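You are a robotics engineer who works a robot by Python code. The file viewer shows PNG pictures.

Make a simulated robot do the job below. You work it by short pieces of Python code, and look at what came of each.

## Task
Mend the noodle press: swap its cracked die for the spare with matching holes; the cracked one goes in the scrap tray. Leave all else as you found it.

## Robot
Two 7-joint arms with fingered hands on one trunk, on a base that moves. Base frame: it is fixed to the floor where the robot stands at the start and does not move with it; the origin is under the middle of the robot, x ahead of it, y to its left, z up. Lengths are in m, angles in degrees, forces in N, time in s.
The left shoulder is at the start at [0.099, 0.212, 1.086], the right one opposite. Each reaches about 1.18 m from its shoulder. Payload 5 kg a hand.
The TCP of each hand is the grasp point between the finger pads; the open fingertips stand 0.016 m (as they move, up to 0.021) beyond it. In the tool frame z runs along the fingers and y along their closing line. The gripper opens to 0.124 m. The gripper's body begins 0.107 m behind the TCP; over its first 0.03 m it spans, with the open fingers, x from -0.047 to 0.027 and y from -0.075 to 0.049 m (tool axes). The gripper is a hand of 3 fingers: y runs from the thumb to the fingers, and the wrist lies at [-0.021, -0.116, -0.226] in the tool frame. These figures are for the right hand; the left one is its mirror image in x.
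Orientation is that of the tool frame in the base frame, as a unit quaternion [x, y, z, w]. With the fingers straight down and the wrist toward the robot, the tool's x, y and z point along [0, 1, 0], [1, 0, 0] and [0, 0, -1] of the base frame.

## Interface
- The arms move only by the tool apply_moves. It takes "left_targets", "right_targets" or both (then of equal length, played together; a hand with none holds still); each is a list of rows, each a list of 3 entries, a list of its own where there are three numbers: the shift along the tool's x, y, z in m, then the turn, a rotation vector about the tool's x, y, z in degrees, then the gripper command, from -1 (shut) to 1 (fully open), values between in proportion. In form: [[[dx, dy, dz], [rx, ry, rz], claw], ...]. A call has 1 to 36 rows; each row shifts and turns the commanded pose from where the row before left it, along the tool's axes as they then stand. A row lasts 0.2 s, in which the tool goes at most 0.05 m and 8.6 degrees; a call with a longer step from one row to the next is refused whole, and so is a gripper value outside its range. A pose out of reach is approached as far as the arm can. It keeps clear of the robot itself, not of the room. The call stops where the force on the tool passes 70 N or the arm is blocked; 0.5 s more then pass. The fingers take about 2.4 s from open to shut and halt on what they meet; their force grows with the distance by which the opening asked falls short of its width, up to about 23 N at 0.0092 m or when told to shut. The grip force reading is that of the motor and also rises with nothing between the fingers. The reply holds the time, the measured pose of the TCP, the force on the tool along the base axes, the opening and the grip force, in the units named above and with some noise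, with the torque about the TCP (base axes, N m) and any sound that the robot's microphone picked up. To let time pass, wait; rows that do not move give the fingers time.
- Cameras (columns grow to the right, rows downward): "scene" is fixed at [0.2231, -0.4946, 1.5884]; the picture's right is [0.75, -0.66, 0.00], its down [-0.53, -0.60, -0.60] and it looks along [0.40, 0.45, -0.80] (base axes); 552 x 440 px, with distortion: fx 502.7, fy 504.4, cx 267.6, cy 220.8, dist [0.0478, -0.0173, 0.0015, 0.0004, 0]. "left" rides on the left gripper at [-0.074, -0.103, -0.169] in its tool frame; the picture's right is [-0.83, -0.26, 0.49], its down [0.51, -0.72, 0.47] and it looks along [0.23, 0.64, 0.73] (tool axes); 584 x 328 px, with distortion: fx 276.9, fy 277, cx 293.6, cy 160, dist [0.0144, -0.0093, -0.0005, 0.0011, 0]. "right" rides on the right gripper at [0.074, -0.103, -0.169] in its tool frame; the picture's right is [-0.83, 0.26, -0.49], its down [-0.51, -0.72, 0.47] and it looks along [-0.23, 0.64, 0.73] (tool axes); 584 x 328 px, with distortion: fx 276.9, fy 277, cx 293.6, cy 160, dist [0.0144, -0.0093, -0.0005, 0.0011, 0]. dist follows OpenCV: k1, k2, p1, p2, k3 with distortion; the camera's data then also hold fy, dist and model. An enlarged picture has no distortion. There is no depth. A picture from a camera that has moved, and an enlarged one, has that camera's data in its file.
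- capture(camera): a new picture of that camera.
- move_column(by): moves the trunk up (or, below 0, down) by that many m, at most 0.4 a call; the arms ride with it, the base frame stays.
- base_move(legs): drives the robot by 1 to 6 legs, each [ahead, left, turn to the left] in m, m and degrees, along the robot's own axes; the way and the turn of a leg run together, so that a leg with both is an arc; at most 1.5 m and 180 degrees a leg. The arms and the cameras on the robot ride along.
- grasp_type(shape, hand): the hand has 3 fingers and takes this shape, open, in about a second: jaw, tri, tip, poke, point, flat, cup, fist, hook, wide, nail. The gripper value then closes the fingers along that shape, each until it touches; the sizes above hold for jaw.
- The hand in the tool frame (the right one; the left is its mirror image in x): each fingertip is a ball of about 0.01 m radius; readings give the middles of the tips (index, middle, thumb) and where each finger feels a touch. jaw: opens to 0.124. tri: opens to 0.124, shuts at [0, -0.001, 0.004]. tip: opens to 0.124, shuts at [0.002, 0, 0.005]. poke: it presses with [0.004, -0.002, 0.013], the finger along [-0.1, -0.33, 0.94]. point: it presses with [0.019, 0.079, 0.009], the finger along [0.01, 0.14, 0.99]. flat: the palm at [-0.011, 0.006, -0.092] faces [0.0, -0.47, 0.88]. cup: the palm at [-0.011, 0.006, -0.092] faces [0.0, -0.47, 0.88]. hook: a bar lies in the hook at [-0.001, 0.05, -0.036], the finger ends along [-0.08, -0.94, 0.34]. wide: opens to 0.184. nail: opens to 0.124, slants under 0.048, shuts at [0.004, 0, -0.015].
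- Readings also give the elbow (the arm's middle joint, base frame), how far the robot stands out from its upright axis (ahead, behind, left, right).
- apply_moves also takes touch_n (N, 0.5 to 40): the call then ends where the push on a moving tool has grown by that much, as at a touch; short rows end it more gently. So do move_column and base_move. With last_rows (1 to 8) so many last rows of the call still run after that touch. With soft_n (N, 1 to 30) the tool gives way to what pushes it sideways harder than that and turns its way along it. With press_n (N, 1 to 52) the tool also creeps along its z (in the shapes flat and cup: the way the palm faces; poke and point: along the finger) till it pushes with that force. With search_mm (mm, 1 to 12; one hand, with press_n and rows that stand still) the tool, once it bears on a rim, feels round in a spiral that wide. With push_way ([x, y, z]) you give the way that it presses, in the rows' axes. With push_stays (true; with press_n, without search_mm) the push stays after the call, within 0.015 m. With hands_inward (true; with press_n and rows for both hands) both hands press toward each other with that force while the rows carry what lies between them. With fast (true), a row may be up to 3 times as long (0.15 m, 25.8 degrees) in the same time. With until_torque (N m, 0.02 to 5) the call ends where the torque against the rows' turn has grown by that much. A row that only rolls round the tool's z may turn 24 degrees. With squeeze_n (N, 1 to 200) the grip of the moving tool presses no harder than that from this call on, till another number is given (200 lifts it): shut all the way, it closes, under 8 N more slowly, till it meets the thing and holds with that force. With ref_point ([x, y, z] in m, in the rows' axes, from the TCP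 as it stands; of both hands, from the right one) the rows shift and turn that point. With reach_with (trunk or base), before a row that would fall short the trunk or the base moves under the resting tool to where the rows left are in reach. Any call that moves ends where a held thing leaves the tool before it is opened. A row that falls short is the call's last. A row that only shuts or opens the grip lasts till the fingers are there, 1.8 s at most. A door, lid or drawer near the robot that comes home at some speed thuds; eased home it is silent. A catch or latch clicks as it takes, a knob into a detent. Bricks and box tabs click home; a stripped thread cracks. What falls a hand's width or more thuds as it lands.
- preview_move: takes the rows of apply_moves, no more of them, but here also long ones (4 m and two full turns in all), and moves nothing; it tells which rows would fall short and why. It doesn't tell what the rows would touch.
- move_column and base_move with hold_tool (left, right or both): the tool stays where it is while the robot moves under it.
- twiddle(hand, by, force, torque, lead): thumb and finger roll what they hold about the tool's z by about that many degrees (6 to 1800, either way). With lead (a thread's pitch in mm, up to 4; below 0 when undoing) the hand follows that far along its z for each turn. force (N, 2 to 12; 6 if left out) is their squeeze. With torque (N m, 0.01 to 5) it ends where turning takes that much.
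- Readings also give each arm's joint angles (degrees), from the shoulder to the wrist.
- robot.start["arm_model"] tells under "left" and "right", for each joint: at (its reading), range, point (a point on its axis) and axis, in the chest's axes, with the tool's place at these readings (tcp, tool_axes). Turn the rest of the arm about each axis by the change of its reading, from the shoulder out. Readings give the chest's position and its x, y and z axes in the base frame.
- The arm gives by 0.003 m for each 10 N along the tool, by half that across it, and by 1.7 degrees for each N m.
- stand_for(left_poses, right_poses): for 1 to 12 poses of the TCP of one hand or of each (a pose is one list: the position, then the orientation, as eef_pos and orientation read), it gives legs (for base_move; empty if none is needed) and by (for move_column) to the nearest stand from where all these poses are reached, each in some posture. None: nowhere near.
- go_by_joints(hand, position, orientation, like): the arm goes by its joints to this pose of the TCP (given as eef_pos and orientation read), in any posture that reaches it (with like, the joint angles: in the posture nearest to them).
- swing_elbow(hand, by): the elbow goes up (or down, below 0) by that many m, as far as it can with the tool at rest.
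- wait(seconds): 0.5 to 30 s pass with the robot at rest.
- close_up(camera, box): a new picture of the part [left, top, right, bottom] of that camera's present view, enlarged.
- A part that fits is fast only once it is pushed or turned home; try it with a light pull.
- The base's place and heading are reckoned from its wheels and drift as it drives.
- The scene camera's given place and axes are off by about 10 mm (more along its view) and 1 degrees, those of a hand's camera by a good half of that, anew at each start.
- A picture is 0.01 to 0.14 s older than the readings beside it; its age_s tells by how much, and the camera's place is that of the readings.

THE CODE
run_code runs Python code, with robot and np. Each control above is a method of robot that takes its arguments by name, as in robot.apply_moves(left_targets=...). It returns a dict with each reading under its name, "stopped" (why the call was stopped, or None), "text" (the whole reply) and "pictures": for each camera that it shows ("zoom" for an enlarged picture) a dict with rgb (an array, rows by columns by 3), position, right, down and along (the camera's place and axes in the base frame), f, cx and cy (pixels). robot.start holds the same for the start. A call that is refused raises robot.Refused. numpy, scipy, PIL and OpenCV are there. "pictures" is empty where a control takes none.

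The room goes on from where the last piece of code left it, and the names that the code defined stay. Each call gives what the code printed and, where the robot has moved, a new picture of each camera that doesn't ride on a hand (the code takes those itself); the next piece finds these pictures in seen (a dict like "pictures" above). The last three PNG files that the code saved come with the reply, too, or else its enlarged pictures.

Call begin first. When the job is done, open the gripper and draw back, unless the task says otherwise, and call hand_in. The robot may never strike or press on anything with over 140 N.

Request:
begin()

```text
The code runs in /workdir/runs/start0.
time: 0.0
left_eef_pos: [0.7456, 0.1366, 1.0193]
left_orientation: [0.707, 0.707, -0.001, -0.001]
left_ft_force: [-0.1, 0.0, 0.9]
left_wrist_torque: [0.02, -0.01, -0.04]
left_opening: 0.1238
left_gripper_force: 0.0
left_shape: jaw
left_fingertips: [[-0.009, 0.0702, 0.0035], [0.0158, 0.0717, 0.0053], [-0.0005, -0.0717, 0.0024]]
left_joint angles: [101.0, 31.2, -35.2, 115.0, 45.3, -115.2, 47.4]
left_elbow: [0.4899, 0.4417, 0.9323]
right_eef_pos: [0.5475, -0.4402, 1.0528]
right_orientation: [0.707, 0.708, 0.0, 0.0]
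right_ft_force: [-0.1, -0.5, 0.6]
right_wrist_torque: [0.04, -0.02, 0.0]
right_opening: 0.1237
right_gripper_force: 0.0
right_shape: jaw
right_fingertips: [[0.0088, 0.0709, 0.0038], [-0.0162, 0.0719, 0.0053], [-0.0001, -0.0719, 0.0017]]
right_joint angles: [31.5, 83.8, 37.9, 129.5, 83.9, -89.9, 35.5]
right_elbow: [0.1253, -0.6908, 1.0544]
trunk travel left (down, up): [-0.275, 0.288]
robot x, y, heading: [0.0002, 0.0026, -0.1]
stands out: [0.84, 0.297, 0.534, 0.774]
chest position: [0.0831, 0.0001, 1.098]
chest axes: [[0.8074, 0.0, -0.59], [0.0, 1.0, 0.0], [0.59, 0.0, 0.8074]]
at 0 s; pictures: scene
```

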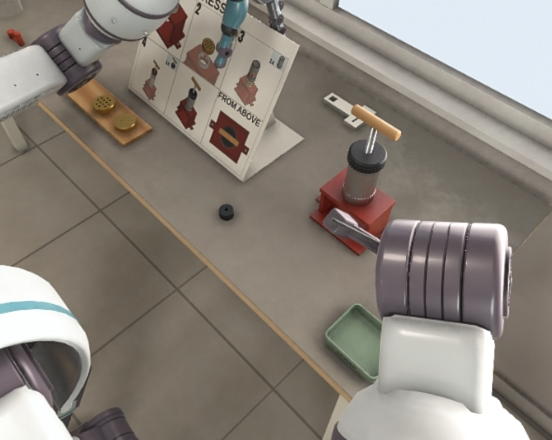

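```python
from PIL import Image
import json
print(robot.start.keys())
print(robot.start['arm_model'])
def save(p,name,scale=1):
    im=Image.fromarray(p['rgb'])
    if scale!=1: im=im.resize((int(im.width*scale),int(im.height*scale)),Image.LANCZOS)
    im.save(name)
r=robot.close_up(camera='scene',box=[120,0,310,190]); save(r['pictures']['zoom'],'a.png'); print(r['text'])
r=robot.capture(camera='left'); save(r['pictures']['left'],'b.png',2)
r=robot.capture(camera='right'); save(r['pictures']['right'],'c.png',2)
print({k:v for k,v in r['pictures']['right'].items() if k!='rgb'})
```

```text
dict_keys(['stopped', 'text', 'time', 'left_eef_pos', 'left_orientation', 'left_ft_force', 'left_wrist_torque', 'left_opening', 'left_gripper_force', 'left_shape', 'left_fingertips', 'left_joint angles', 'left_elbow', 'right_eef_pos', 'right_orientation', 'right_ft_force', 'right_wrist_torque', 'right_opening', 'right_gripper_force', 'right_shape', 'right_fingertips', 'right_joint angles', 'right_elbow', 'trunk travel left (down, up)', 'robot x, y, heading', 'stands out', 'chest position', 'chest axes', 'pictures', 'arm_model'])
{'left': {'at': [100.95, 31.25, -35.23, 115.04, 45.34, -115.17, 47.42], 'range': [[-66.0, 170.0], [-23.0, 147.0], [-147.0, 147.0], [2.0, 144.0], [-164.0, 164.0], [-115.0, 115.0], [-172.0, 172.0]], 'point': [[0.02, 0.1279, 0.0], [0.02, 0.2117, 0.0], [0.1405, 0.2862, 0.0233], [0.4265, 0.4422, 0.1086], [0.4235, 0.3574, 0.2271], [0.3545, 0.1573, 0.4401], [0.4072, 0.1573, 0.4242]], 'axis': [[0.0, -1.0, 0.0], [-0.19, 0.0, 0.9818], [-0.8393, -0.5188, -0.1625], [0.5256, -0.6983, -0.4859], [0.2296, 0.6664, -0.7093], [-0.2132, -0.6767, -0.7047], [-0.9571, 0.0, 0.2896]], 'slides': [False, False, False, False, False, False, False], 'tcp': [0.5811, 0.1359, 0.3264], 'tool_axes':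 [[-0.0001, 1.0, -0.0001], [0.8073, 0.0001, 0.5901], [0.5901, 0.0, -0.8073]]}, 'right': {'at': [31.5, 83.8, 37.88, 129.52, 83.95, -89.89, 35.53], 'range': [[-66.0, 170.0], [-23.0, 147.0], [-147.0, 147.0], [2.0, 144.0], [-164.0, 164.0], [-115.0, 115.0], [-172.0, 172.0]], 'point': [[0.02, -0.128, 0.0], [0.02, -0.2117, 0.0], [0.0281, -0.3544, -0.0132], [0.0597, -0.6897, -0.0106], [0.1029, -0.6366, 0.1182], [0.1741, -0.462, 0.3519], [0.2268, -0.462, 0.3359]], 'axis': [[0.0, -1.0, 0.0], [-0.8527, 0.0, -0.5225], [0.0564, -0.9942, -0.0921], [-0.9335, -0.0852, 0.3483], [0.2373, 0.5815, 0.7782], [0.1689, -0.8136, 0.5564], [0.9571, 0.0006, -0.2897]], 'slides': [False, False, False, False, False, False, False], 'tcp': [0.4007, -0.4405, 0.2381], 'tool_axes': [[-0.0007, 1.0, -0.0002], [0.8074, 0.0007, 0.59], [0.59, 0.0002, -0.8074]]}}
2.36 times; it has an f, cx and cy of its own
{'position': array([ 0.4436, -0.3677,  1.2233]), 'right': array([ 0.2632, -0.8299,  0.4919]), 'down': array([-0.7206, -0.5081, -0.4718]), 'along': array([ 0.6415, -0.2303, -0.7318]), 'f': 276.9, 'cx': 293.6, 'cy': 160.0, 'fy': 277.0, 'dist': array([ 0.0144, -0.0093, -0.0005,  0.0011,  0.    ]), 'model': 'radial', 'age_s': 0.071}
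at 0 s; pictures: a.png, b.png, c.png
```

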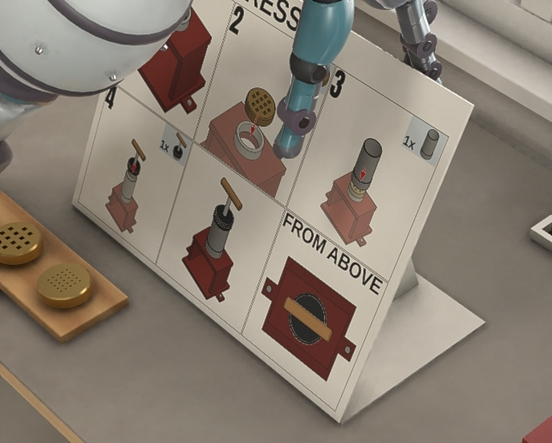

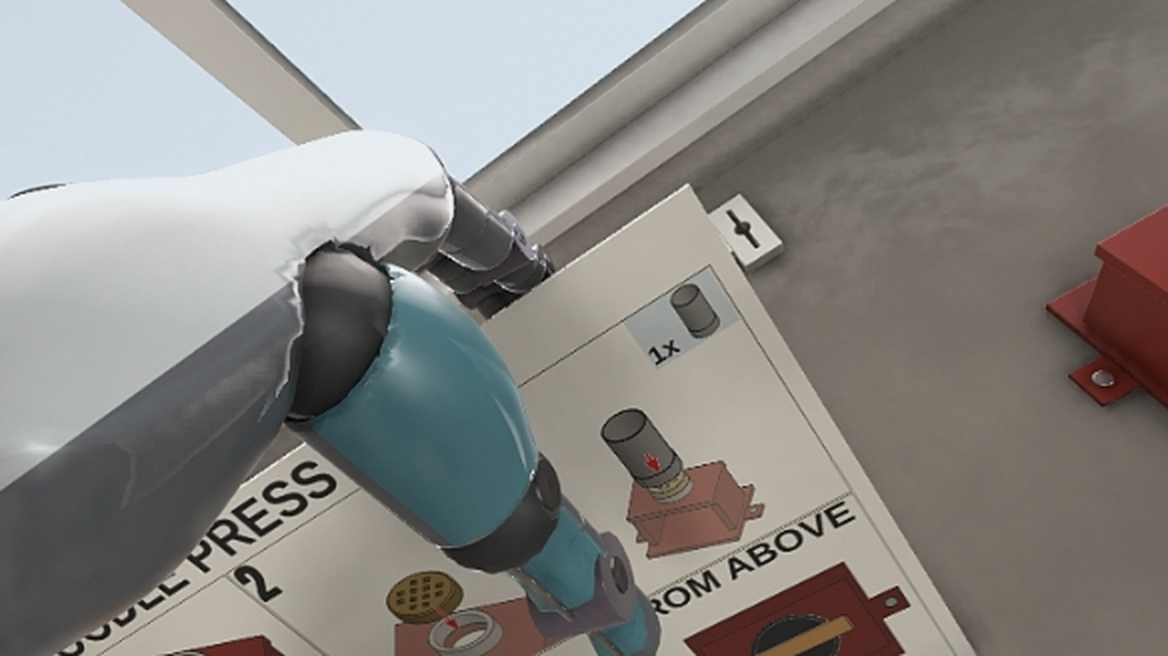

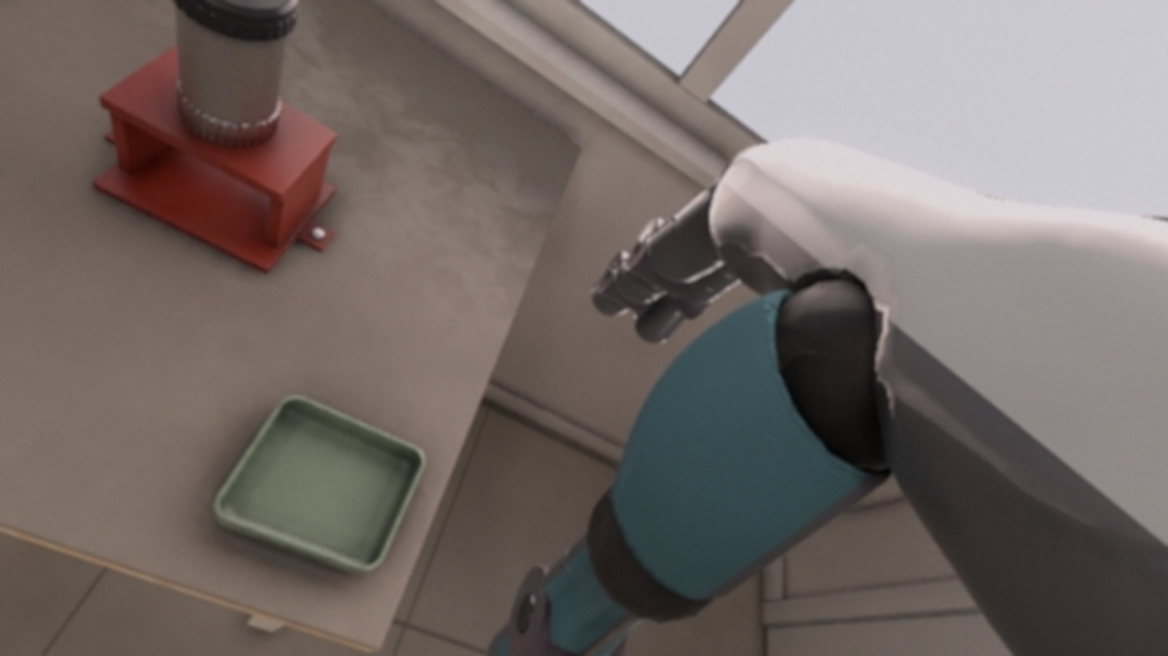

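```python
r=robot.close_up(camera='scene',box=[295,85,435,260]); save(r['pictures']['zoom'],'a.png',1.6); print(r['text'])
r=robot.close_up(camera='scene',box=[70,75,160,150]); save(r['pictures']['zoom'],'b.png',1.6); print(r['text'])
r=robot.close_up(camera='scene',box=[185,180,275,250]); save(r['pictures']['zoom'],'c.png'); print(r['text'])
print({k:v for k,v in r['pictures']['zoom'].items() if k!='rgb'})
print({k:v for k,v in robot.start['pictures']['scene'].items() if k!='rgb'})
```

```text
2.55 times; it has an f, cx and cy of its own
5.94 times; it has an f, cx and cy of its own
6.14 times; it has an f, cx and cy of its own
{'position': array([ 0.2231, -0.4946,  1.5884]), 'right': array([ 0.7497, -0.6618,  0.    ]), 'down': array([-0.5296, -0.6   , -0.5996]), 'along': array([ 0.3968,  0.4495, -0.8003]), 'f': 3086.1, 'cx': 506.7, 'cy': 256.8, 'age_s': 0.078}
{'position': array([ 0.2231, -0.4946,  1.5884]), 'right': array([ 0.7497, -0.6618,  0.    ]), 'down': array([-0.5296, -0.6   , -0.5996]), 'along': array([ 0.3968,  0.4495, -0.8003]), 'f': 502.7, 'cx': 267.6, 'cy': 220.8, 'fy': 504.4, 'dist': array([ 0.0478, -0.0173,  0.0015,  0.0004,  0.    ]), 'model': 'radial', 'age_s': 0.078}
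at 0 s; pictures: a.png, b.png, c.png
```

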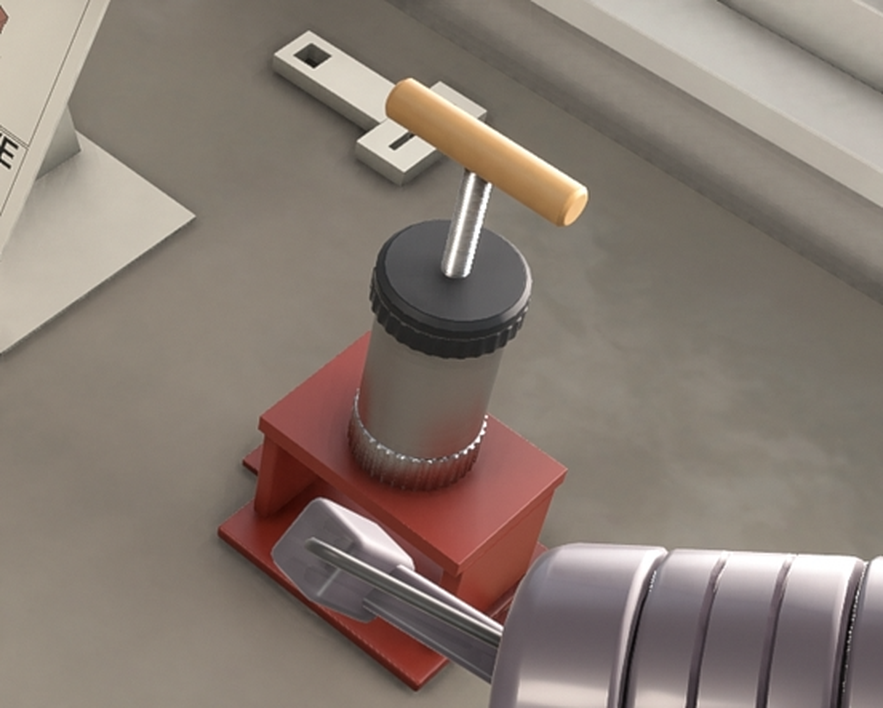

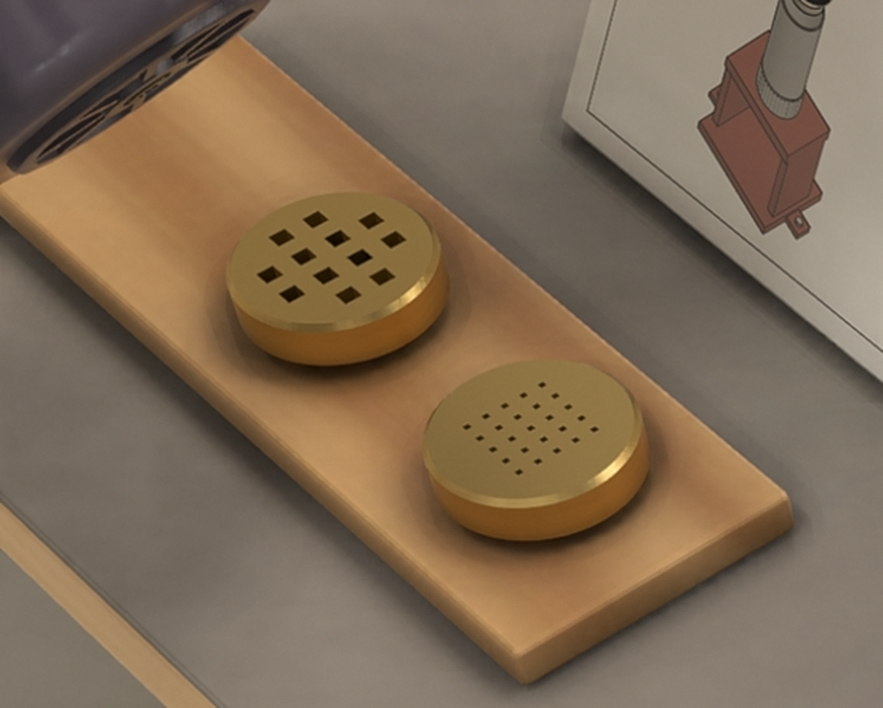

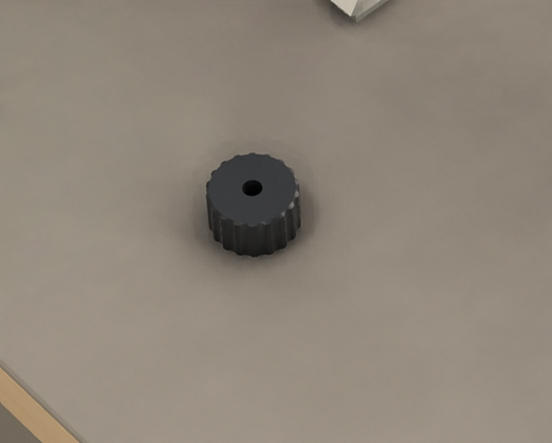

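```python
import cv2
from scipy.spatial.transform import Rotation as R
np.set_printoptions(precision=4,suppress=True)
def ray(p,u,v):
    fy=p.get('fy',p['f'])
    if 'dist' in p:
        K=np.array([[p['f'],0,p['cx']],[0,fy,p['cy']],[0,0,1.]])
        x,y=cv2.undistortPoints(np.array([[[u,v]]],float),K,np.array(p['dist'],float))[0,0]
    else: x,y=(u-p['cx'])/p['f'],(v-p['cy'])/fy
    d=np.array(p['along'])+x*np.array(p['right'])+y*np.array(p['down'])
    return np.array(p['position'],float),d/np.linalg.norm(d)
def onz(p,u,v,z):
    o,d=ray(p,u,v); return o+d*(z-o[2])/d[2]
def tri(*obs):
    A=np.zeros((3,3));b=np.zeros(3);rs=[]
    for p,u,v in obs:
        o,d=ray(p,u,v);M=np.eye(3)-np.outer(d,d);A+=M;b+=M@o;rs.append((o,M))
    x=np.linalg.solve(A,b)
    return x,[round(float(np.linalg.norm(M@(x-o))),4) for o,M in rs]
def proj(p,X):
    d=np.array(X,float)-p['position']; x=d@p['right']/(d@p['along']); y=d@p['down']/(d@p['along'])
    fy=p.get('fy',p['f'])
    if 'dist' in p:
        k1,k2,p1,p2,k3=p['dist'];r2=x*x+y*y;s=1+k1*r2+k2*r2*r2
        x,y=x*s+2*p1*x*y+p2*(r2+2*x*x),y*s+p1*(r2+2*y*y)+2*p2*x*y
    return np.array([p['cx']+p['f']*x,p['cy']+fy*y])
S0=robot.start['pictures']['scene']
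L0=robot.capture(camera='left')['pictures']['left']
R0=robot.capture(camera='right')['pictures']['right']
zs=lambda u,v:(S0,295+u/883*140,85+v/708*175)
Z=robot.close_up(camera='scene',box=[295,85,435,260])['pictures']['zoom']
zs=lambda u,v:(Z,u/1.6,v/1.6)
print('base front-left',tri(zs(219,530),(R0,94/2,184/2),(L0,1047/2,307/2)))
print('base front-right',tri(zs(416,686),(R0,268/2,266/2)))
print('top front-left',tri(zs(260,418),(R0,100/2,97/2),(L0,1097/2,246/2)))
print('top front-right',tri(zs(459,566),(R0,281/2,192/2)))
print('top back-right',tri(zs(567,469),(R0,336/2,134/2)))
print('tray',tri((S0,357,304),(R0,291/2,397/2)))
```

```text
base front-left (array([ 0.7363, -0.0868,  0.7687]), [0.031, 0.0358, 0.066])
base front-right (array([ 0.4619, -0.3566,  1.188 ]), [0.0019, 0.0019])
top front-left (array([ 0.7397, -0.0929,  0.8534]), [0.0229, 0.025, 0.0473])
top front-right (array([ 0.6944, -0.2309,  0.8873]), [0.007, 0.007])
top back-right (array([ 0.7801, -0.222 ,  0.8746]), [0.0071, 0.0071])
tray (array([ 0.5524, -0.3252,  0.9267]), [0.0042, 0.0042])
at 0 s; pictures: 010_zoom.png
```

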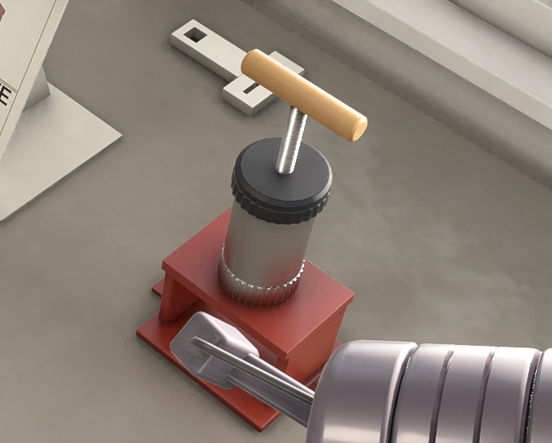

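```python
last=robot.start
def upd(r):
    global last
    if 'left_eef_pos' in r: last=r
    return r
def pose(h): return np.array(last[h+'_eef_pos'],float),R.from_quat(last[h+'_orientation'])
grip={'left':1.0,'right':1.0}
def rows_to(p0,R0_,p1,R1,g,step=0.04,astep=7.5,n=None):
    d=np.array(p1)-p0; rv=(R0_.inv()*R1).as_rotvec()
    if n is None: n=max(1,int(np.ceil(max(np.linalg.norm(d)/step,np.degrees(np.linalg.norm(rv))/astep))))
    rows=[];Rc=R0_
    for i in range(n):
        rows.append([Rc.inv().apply(d/n).tolist(),np.degrees(rv/n).tolist(),float(g)])
        Rc=Rc*R.from_rotvec(rv/n)
    return rows
def show(h,r=None):
    r=r or last
    print(h,'t',r['time'],'stop',r['stopped'],'pos',r[h+'_eef_pos'],'q',r[h+'_orientation'],'F',r[h+'_ft_force'],'T',r[h+'_wrist_torque'],'open',r[h+'_opening'],'gf',r[h+'_gripper_force'],'J',r[h+'_joint angles'])
def extra(r):
    std=('time','left_','right_','trunk travel','robot x','stands out','chest ')
    for l in r['text'].split('\n'):
        if not l.startswith(std) or 'touch' in l: print('   >',l)
def goto(h,p=None,Rt=None,g=None,step=0.04,astep=7.5,quiet=False,**kw):
    p0,R0_=pose(h)
    if p is None:p=p0
    if Rt is None:Rt=R0_
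    if g is not None: grip[h]=g
    rows=rows_to(p0,R0_,np.array(p,float),Rt,grip[h],step,astep)
    for i in range(0,len(rows),36):
        r=upd(robot.apply_moves(**{h+'_targets':rows[i:i+36]},**kw))
        if r['stopped']: break
    if not quiet: show(h); extra(r)
    return r
def prev(h,p,Rt):
    p0,R0_=pose(h)
    rows=rows_to(p0,R0_,np.array(p,float),Rt,grip[h],0.05,10)
    if len(rows)>36: rows=rows_to(p0,R0_,np.array(p,float),Rt,grip[h],n=36)
    r=robot.preview_move(**{h+'_targets':rows}); print(r['text']); return r
DOWN=R.from_matrix(np.array([[0,1,0],[1,0,0],[0,0,-1.]]).T)
def Rd(yaw=0,pitch=0,roll=0):
    # yaw about base z; pitch>0 : fingers point forward
    return R.from_euler('z',yaw,degrees=True)*R.from_euler('y',-pitch,degrees=True)*R.from_euler('x',roll,degrees=True)*DOWN
def cap(c): return robot.capture(camera=c)['pictures'][c]
def zoom(c,box): return robot.close_up(camera=c,box=list(map(int,box)))['pictures']['zoom']
goto('left',[0.7456,0.1366,1.10])
prev('left',[0.50,0.36,1.10],Rd())
```

```text
left t 1.2 stop None pos [0.7442, 0.1366, 1.0972] q [0.707, 0.707, -0.001, -0.001] F [0.1, -0.9, 0.1] T [0.0, -0.03, 0.0] open 0.1238 gf 0.0 J [115.0, 35.1, -43.1, 110.6, 56.9, -113.4, 52.2]
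   > left joints allow a turn about the tool's z of: [200.0, -130.0]
every row is in reach
left fingertips at the last pose, as now bent (base frame): [[0.571, 0.35, 1.098], [0.572, 0.375, 1.097], [0.428, 0.359, 1.099]]
at 1 s; pictures: scene
```

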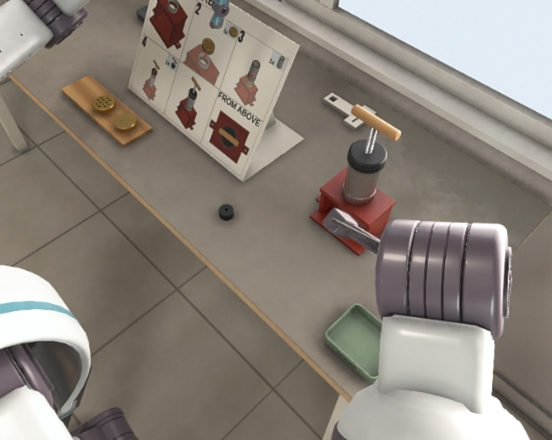

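```python
goto('left',[0.55,0.42,1.07],Rd())
L1=cap('left'); save(L1,'a.png',2)
save(zoom('scene',[120,0,310,190]),'b.png',1.8)
```

```text
left t 3.6 stop None pos [0.5506, 0.4183, 1.0719] q [0.708, 0.706, -0.001, -0.001] F [0.3, -0.2, -0.5] T [0.01, 0.04, -0.04] open 0.1238 gf 0.1 J [109.2, 91.3, -41.6, 129.7, 87.3, -85.0, 39.0]
   > left joints allow a turn about the tool's z of: [120.0, -40.0]
at 4 s; pictures: scene, a.png, b.png
```

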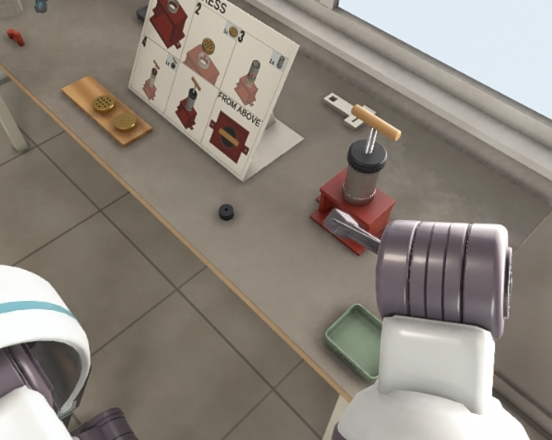

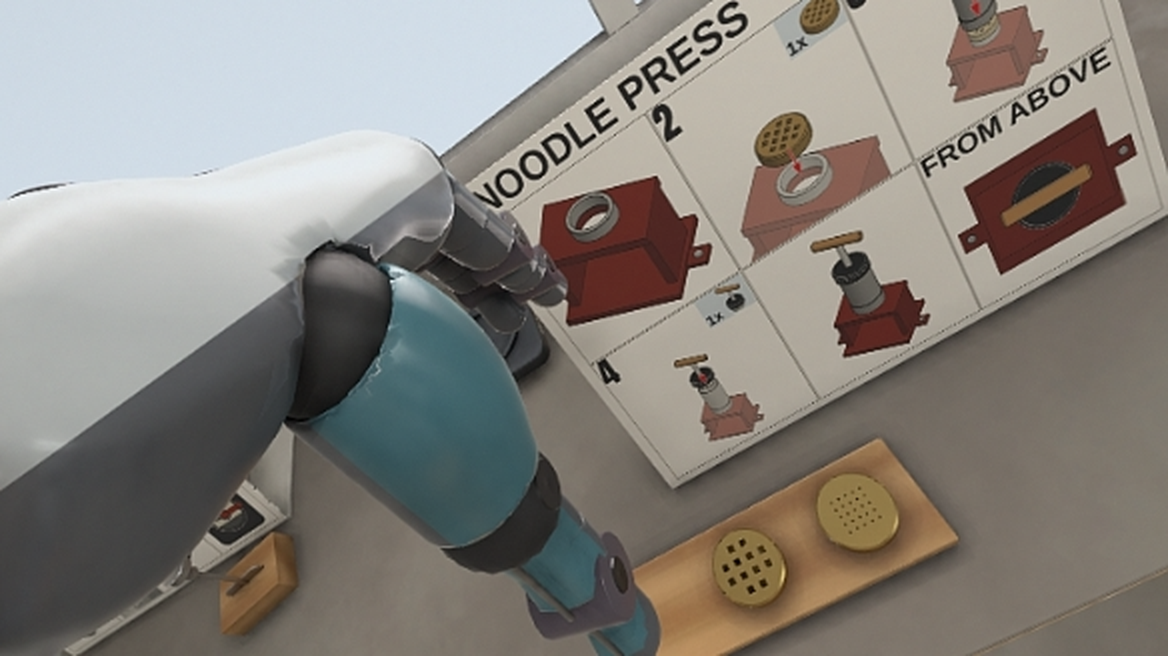

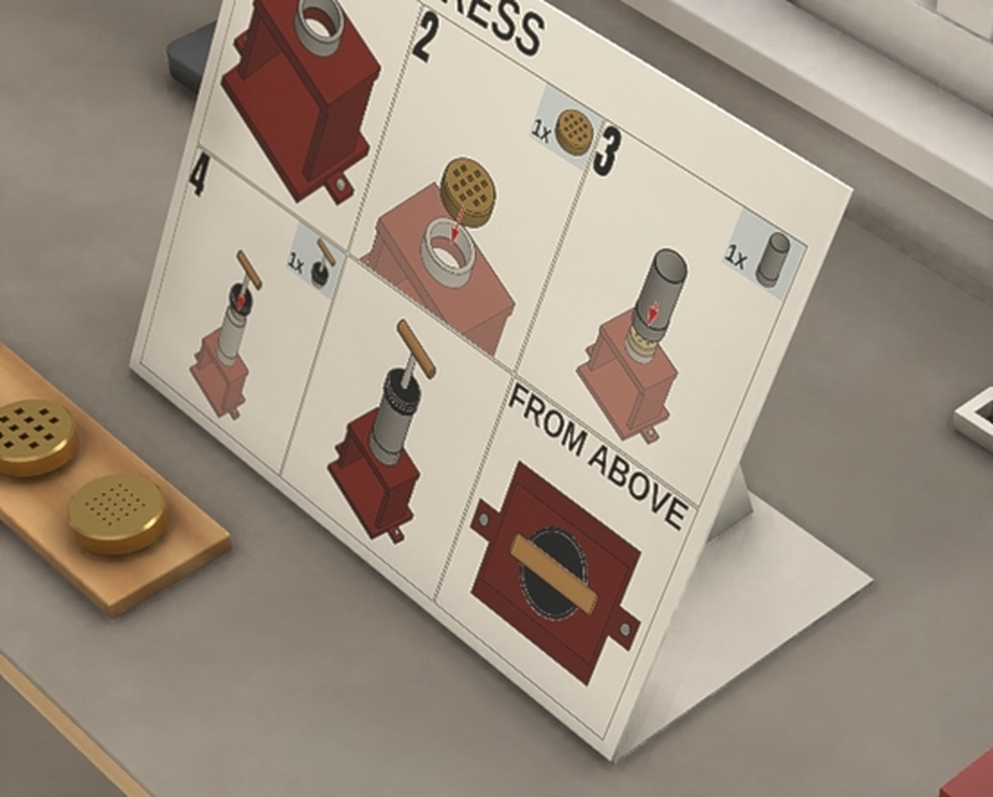

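```python
save(zoom('left',[360,30,460,130]),'a.png',2)
save(zoom('left',[315,135,475,230]),'b.png',2)
save(zoom('scene',[222,45,292,115]),'c.png',2)
```

```text
at 4 s; pictures: a.png, b.png, c.png
```

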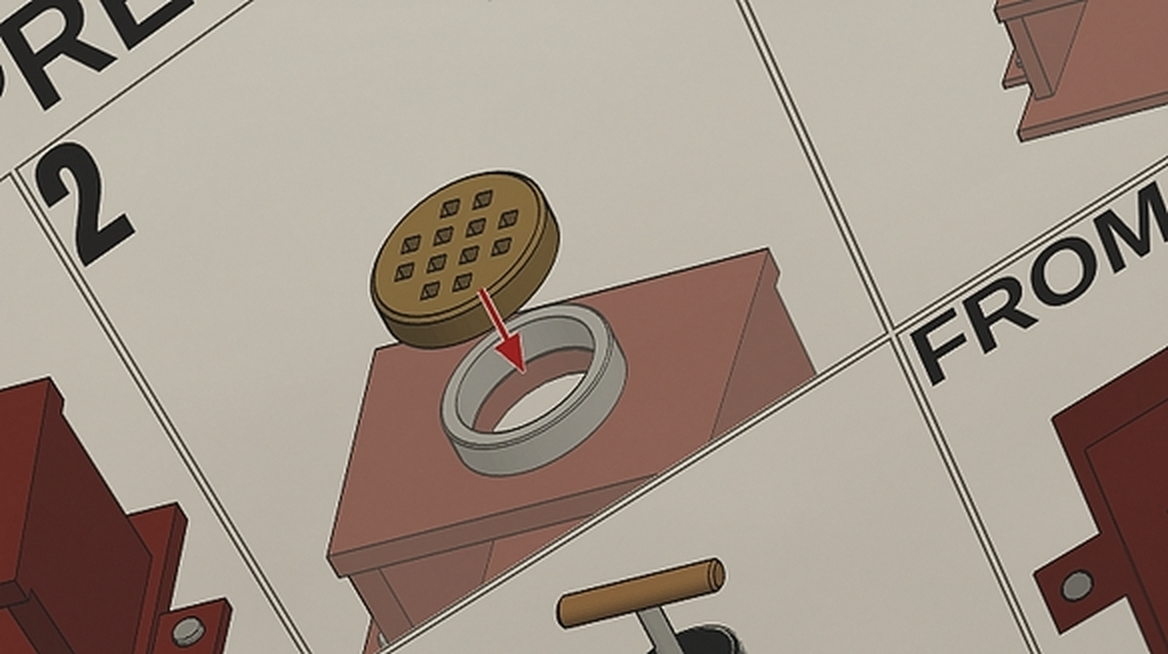

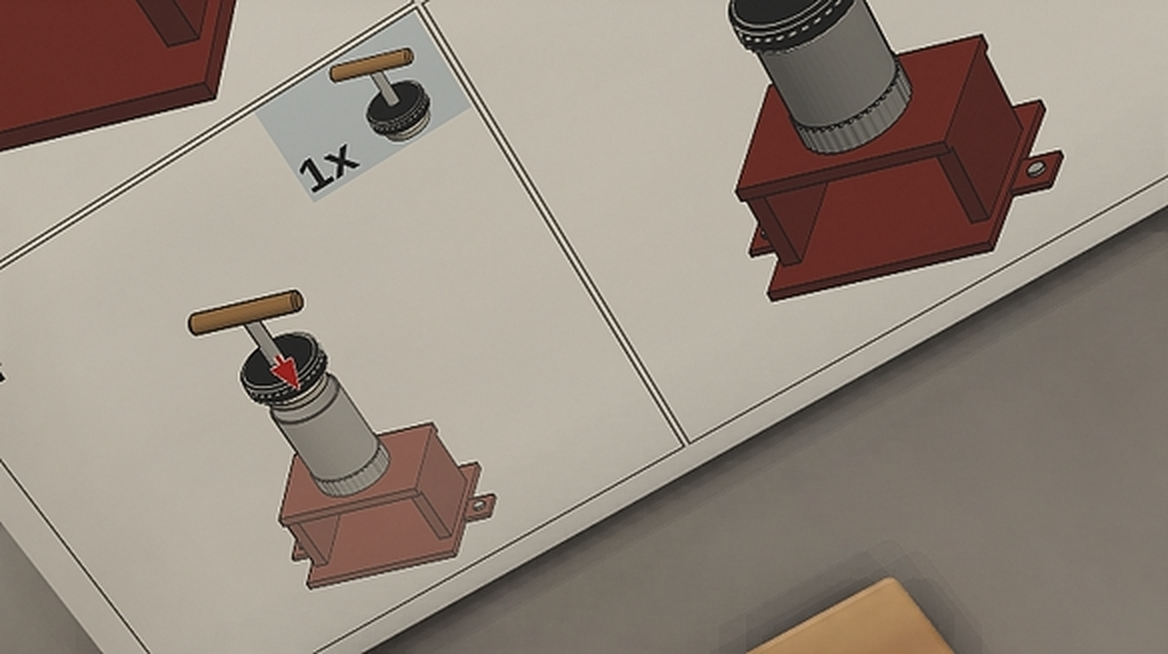

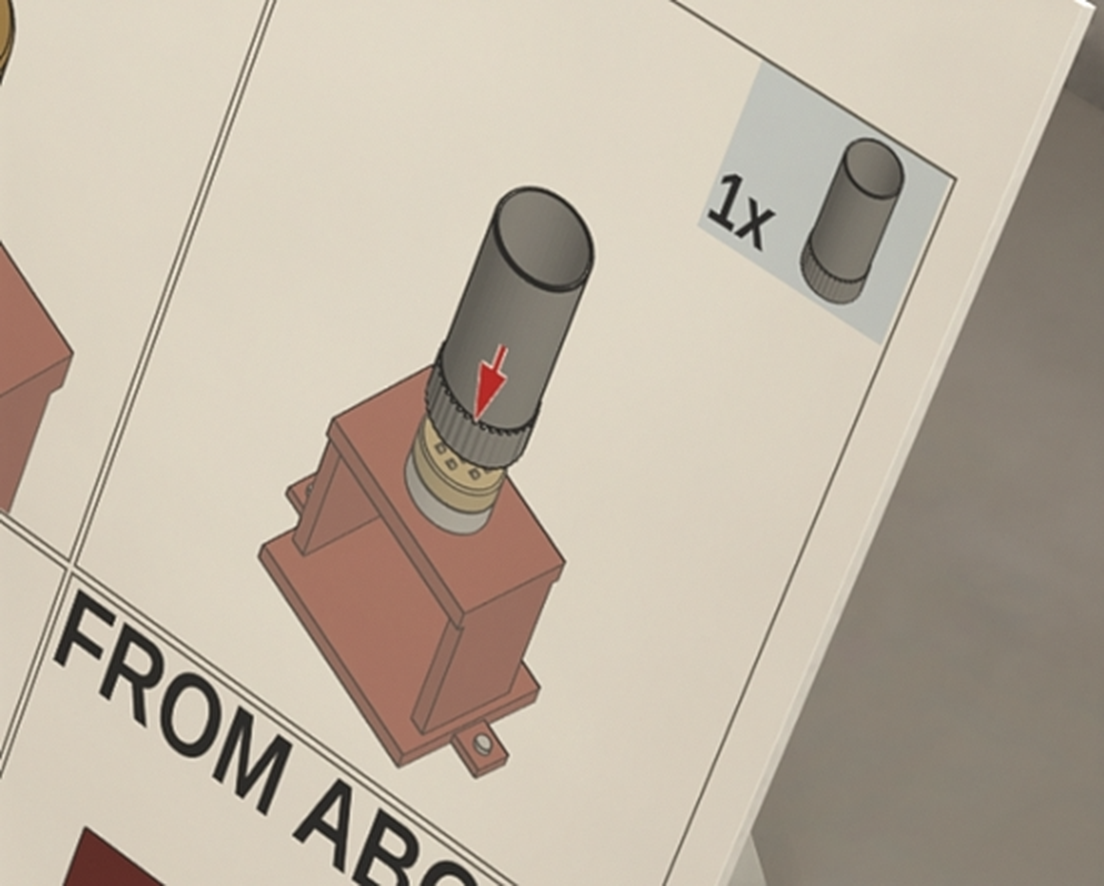

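```python
save(zoom('scene',[135,45,215,135]),'a.png',2)
save(zoom('left',[260,80,360,170]),'b.png',2)
S1=cap('scene')
Zd=zoom('scene',[70,75,160,150])
print('die1',tri((Zd,334/1.6,259/1.6),(L1,748/2,566/2)))
print('die2',tri((Zd,533/1.6,430/1.6),(L1,857/2,510/2)))
print('board c',tri((Zd,789/1.6,498/1.6),(L1,879/2,438/2)))
print('board c',tri((Zd,521/1.6,652/1.6),(L1,958/2,540/2)))
print('card bl',tri((Zd,563/1.6,120/1.6),(L1,674/2,488/2)))
```

```text
die1 (array([0.5412, 0.4288, 0.8303]), [0.0004, 0.0004])
die2 (array([0.5458, 0.3478, 0.8279]), [0.0005, 0.0005])
board c (array([0.587 , 0.3089, 0.8086]), [0.0002, 0.0002])
board c (array([0.5113, 0.3053, 0.8098]), [0.0006, 0.0006])
card bl (array([0.6211, 0.4628, 0.8092]), [0.0004, 0.0004])
at 4 s; pictures: a.png, b.png
```

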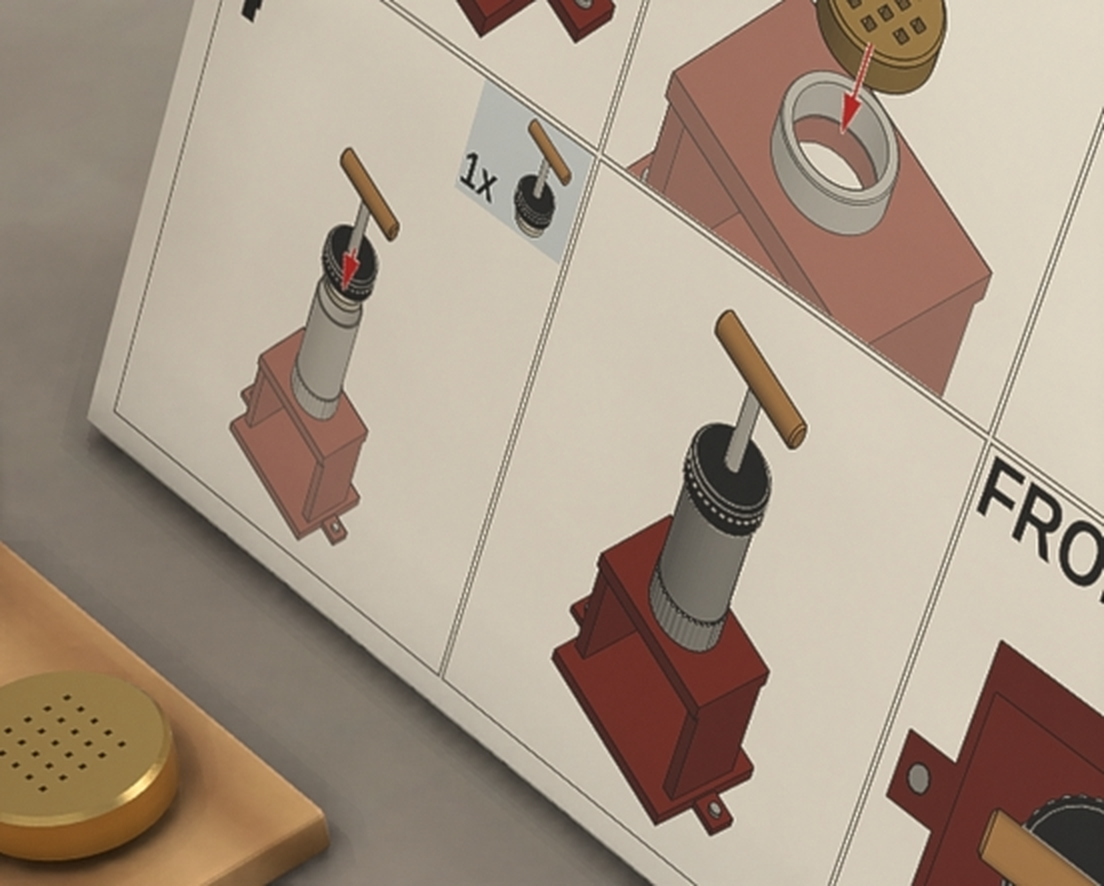

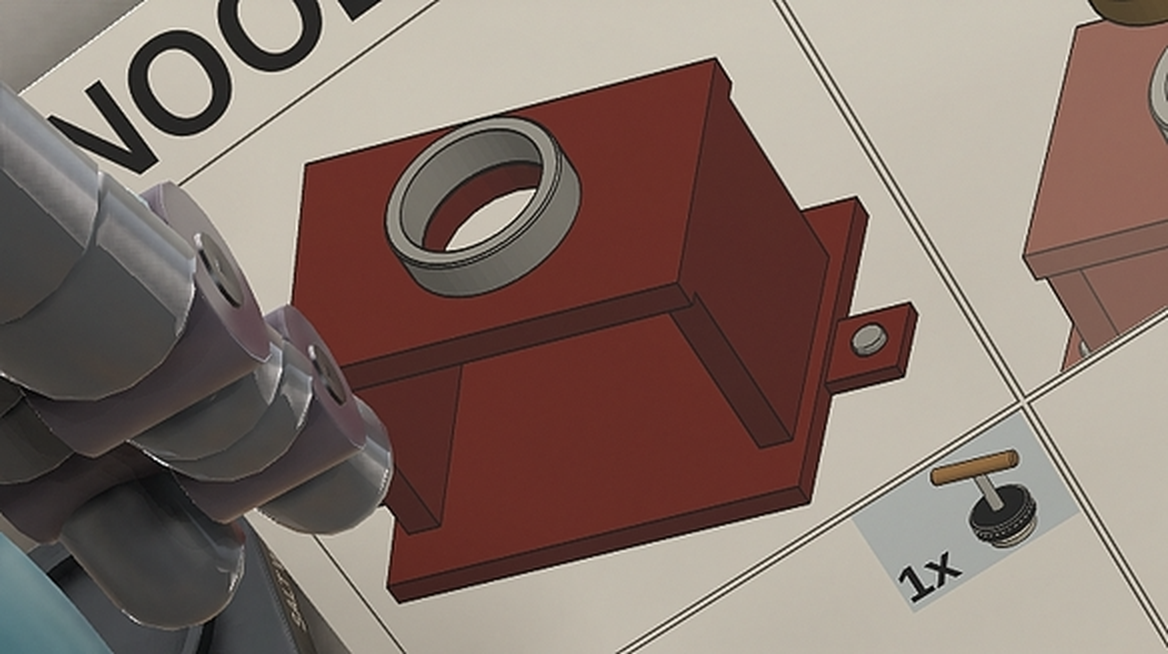

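```python
for n,(u,v),z in [('base FL',(219,530),0.806),('base FR',(416,686),0.806),('top FL',(260,418),0.87),('top FR',(459,566),0.87),('top BR',(567,469),0.87),('key',(310,55),0.806),('key',(405,140),0.806),('card foot',(193,215),0.8)]:
    print(n,onz(*zs(u,v),z))
for n,(u,v),z in [('knob',(226,210),0.815),('tray',(357,304),0.82),('tray',(326,338),0.82),('card br',(245,181),0.8),('edge',(200,258),0.8),('edge',(340,392),0.8)]:
    print(n,onz(S0,u,v,z))
for n,(u,v),z in [('tray',(291,397),0.82),('tray',(426,455),0.82),('tray',(370,573),0.82),('tray',(214,515),0.82),('corner',(382,648),0.8),('corner',(580,148),0.8),('FL',(94,184),0.806),('FR',(268,266),0.806),('screw',(318,234),0.808)]:
    print(n,onz(R0,u/2,v/2,z))
print('card top right',tri((S0,299,46),(L0,689/2,184/2)))
print('key',tri(zs(310,55),(L0,741/2,230/2)),tri(zs(405,140),(L0,741/2,230/2)))
print('L0 screw',onz(L0,1103/2,378/2,0.808),onz(L0,1047/2,307/2,0.806))
```

```text
base FL [ 0.6809 -0.1011  0.806 ]
base FR [ 0.6856 -0.2244  0.806 ]
top FL [ 0.703  -0.0993  0.87  ]
top FR [ 0.7081 -0.2167  0.87  ]
top BR [ 0.7856 -0.2125  0.87  ]
key [0.9645 0.1135 0.806 ]
key [0.9521 0.0273 0.806 ]
card foot [0.8258 0.0671 0.8   ]
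knob [0.563  0.0133 0.815 ]
tray [ 0.6015 -0.2949  0.82  ]
tray [ 0.5185 -0.303   0.82  ]
card br [0.647  0.0568 0.8   ]
edge [ 0.4631 -0.0332  0.8   ]
edge [ 0.4792 -0.3744  0.8   ]
tray [ 0.5961 -0.3135  0.82  ]
tray [ 0.6023 -0.4136  0.82  ]
tray [ 0.518  -0.4161  0.82  ]
tray [ 0.5131 -0.3187  0.82  ]
corner [ 0.4858 -0.447   0.8   ]
corner [ 1.0595 -0.412   0.8   ]
FL [ 0.6748 -0.1178  0.806 ]
FR [ 0.6848 -0.2401  0.806 ]
screw [ 0.7329 -0.2515  0.808 ]
card top right (array([0.7823, 0.055 , 1.0586]), [0.0001, 0.0001])
key (array([0.8747, 0.0357, 0.9094]), [0.006, 0.006]) (array([0.9568, 0.026 , 0.8122]), [0.0077, 0.0077])
L0 screw [ 0.7411 -0.085   0.808 ] [ 0.7914 -0.094   0.806 ]
at 4 s; pictures: none, as the robot has not moved
```

```python
prev('left',[0.52,0.02,1.0],Rd(-15))
goto('left',[0.52,0.02,1.0],Rd(-15))
L2=cap('left'); save(L2,'a.png',2)
print(proj(L2,[0.742,-0.165,0.95]))
```

```text
every row is in reach
left fingertips at the last pose, as now bent (base frame): [[0.587, -0.006, 0.996], [0.595, 0.018, 0.995], [0.451, 0.04, 0.997]]
left t 6.9 stop None pos [0.5204, 0.0207, 1.0029] q [0.792, 0.61, 0.003, 0.001] F [0.1, -0.6, 0.5] T [0.0, -0.01, -0.02] open 0.1238 gf 0.1 J [127.1, 40.0, -68.0, 141.7, 70.9, -100.1, 81.4]
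   > left joints allow a turn about the tool's z of: [250.0, -90.0]
[333.8646  26.3094]
at 7 s; pictures: scene, a.png
```

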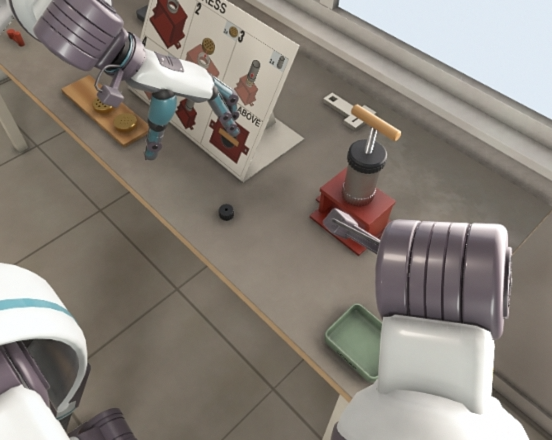

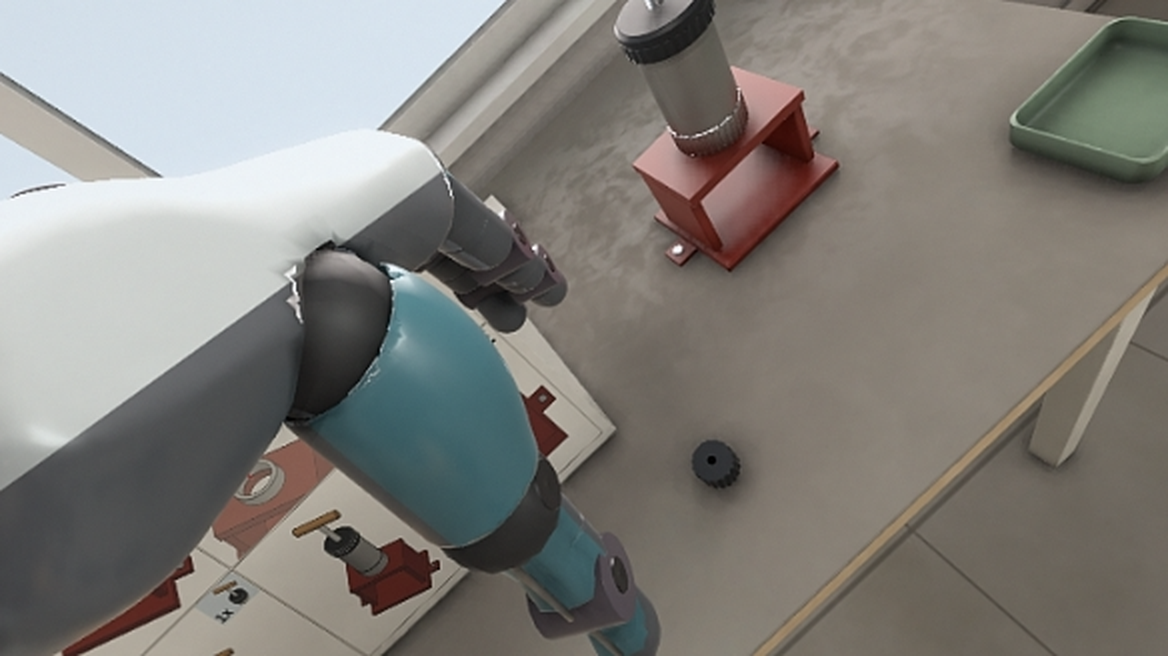

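```python
ZL2=zoom('left',[290,0,450,140]); save(ZL2,'c.png',2)
goto('left',[0.54,0.0,1.0],Rd(-10,25))
L3=cap('left'); save(L3,'a.png',2)
c=proj(L3,[0.742,-0.165,0.93]);print(c)
ZL3=zoom('left',[c[0]-100,max(0,c[1]-100),c[0]+100,c[1]+100]); save(ZL3,'b.png',2)
```

```text
left t 8.2 stop None pos [0.5261, 0.0156, 1.0022] q [0.787, 0.615, 0.029, 0.035] F [0.4, 1.2, -0.7] T [0.0, -0.02, -0.01] open 0.1238 gf 0.1 J [127.0, 39.6, -69.0, 143.7, 65.3, -100.5, 83.4]
   > left hand out of reach, approached as far as the arm can: row 2 (row 2: joint 4 at its end (1 is at the shoulder); short by 0.006 m and 6.0 degrees)
   > left joints allow a turn about the tool's z of: [250.0, -90.0]
[348.8751  54.7125]
at 8 s; pictures: scene, c.png, a.png, b.png
```

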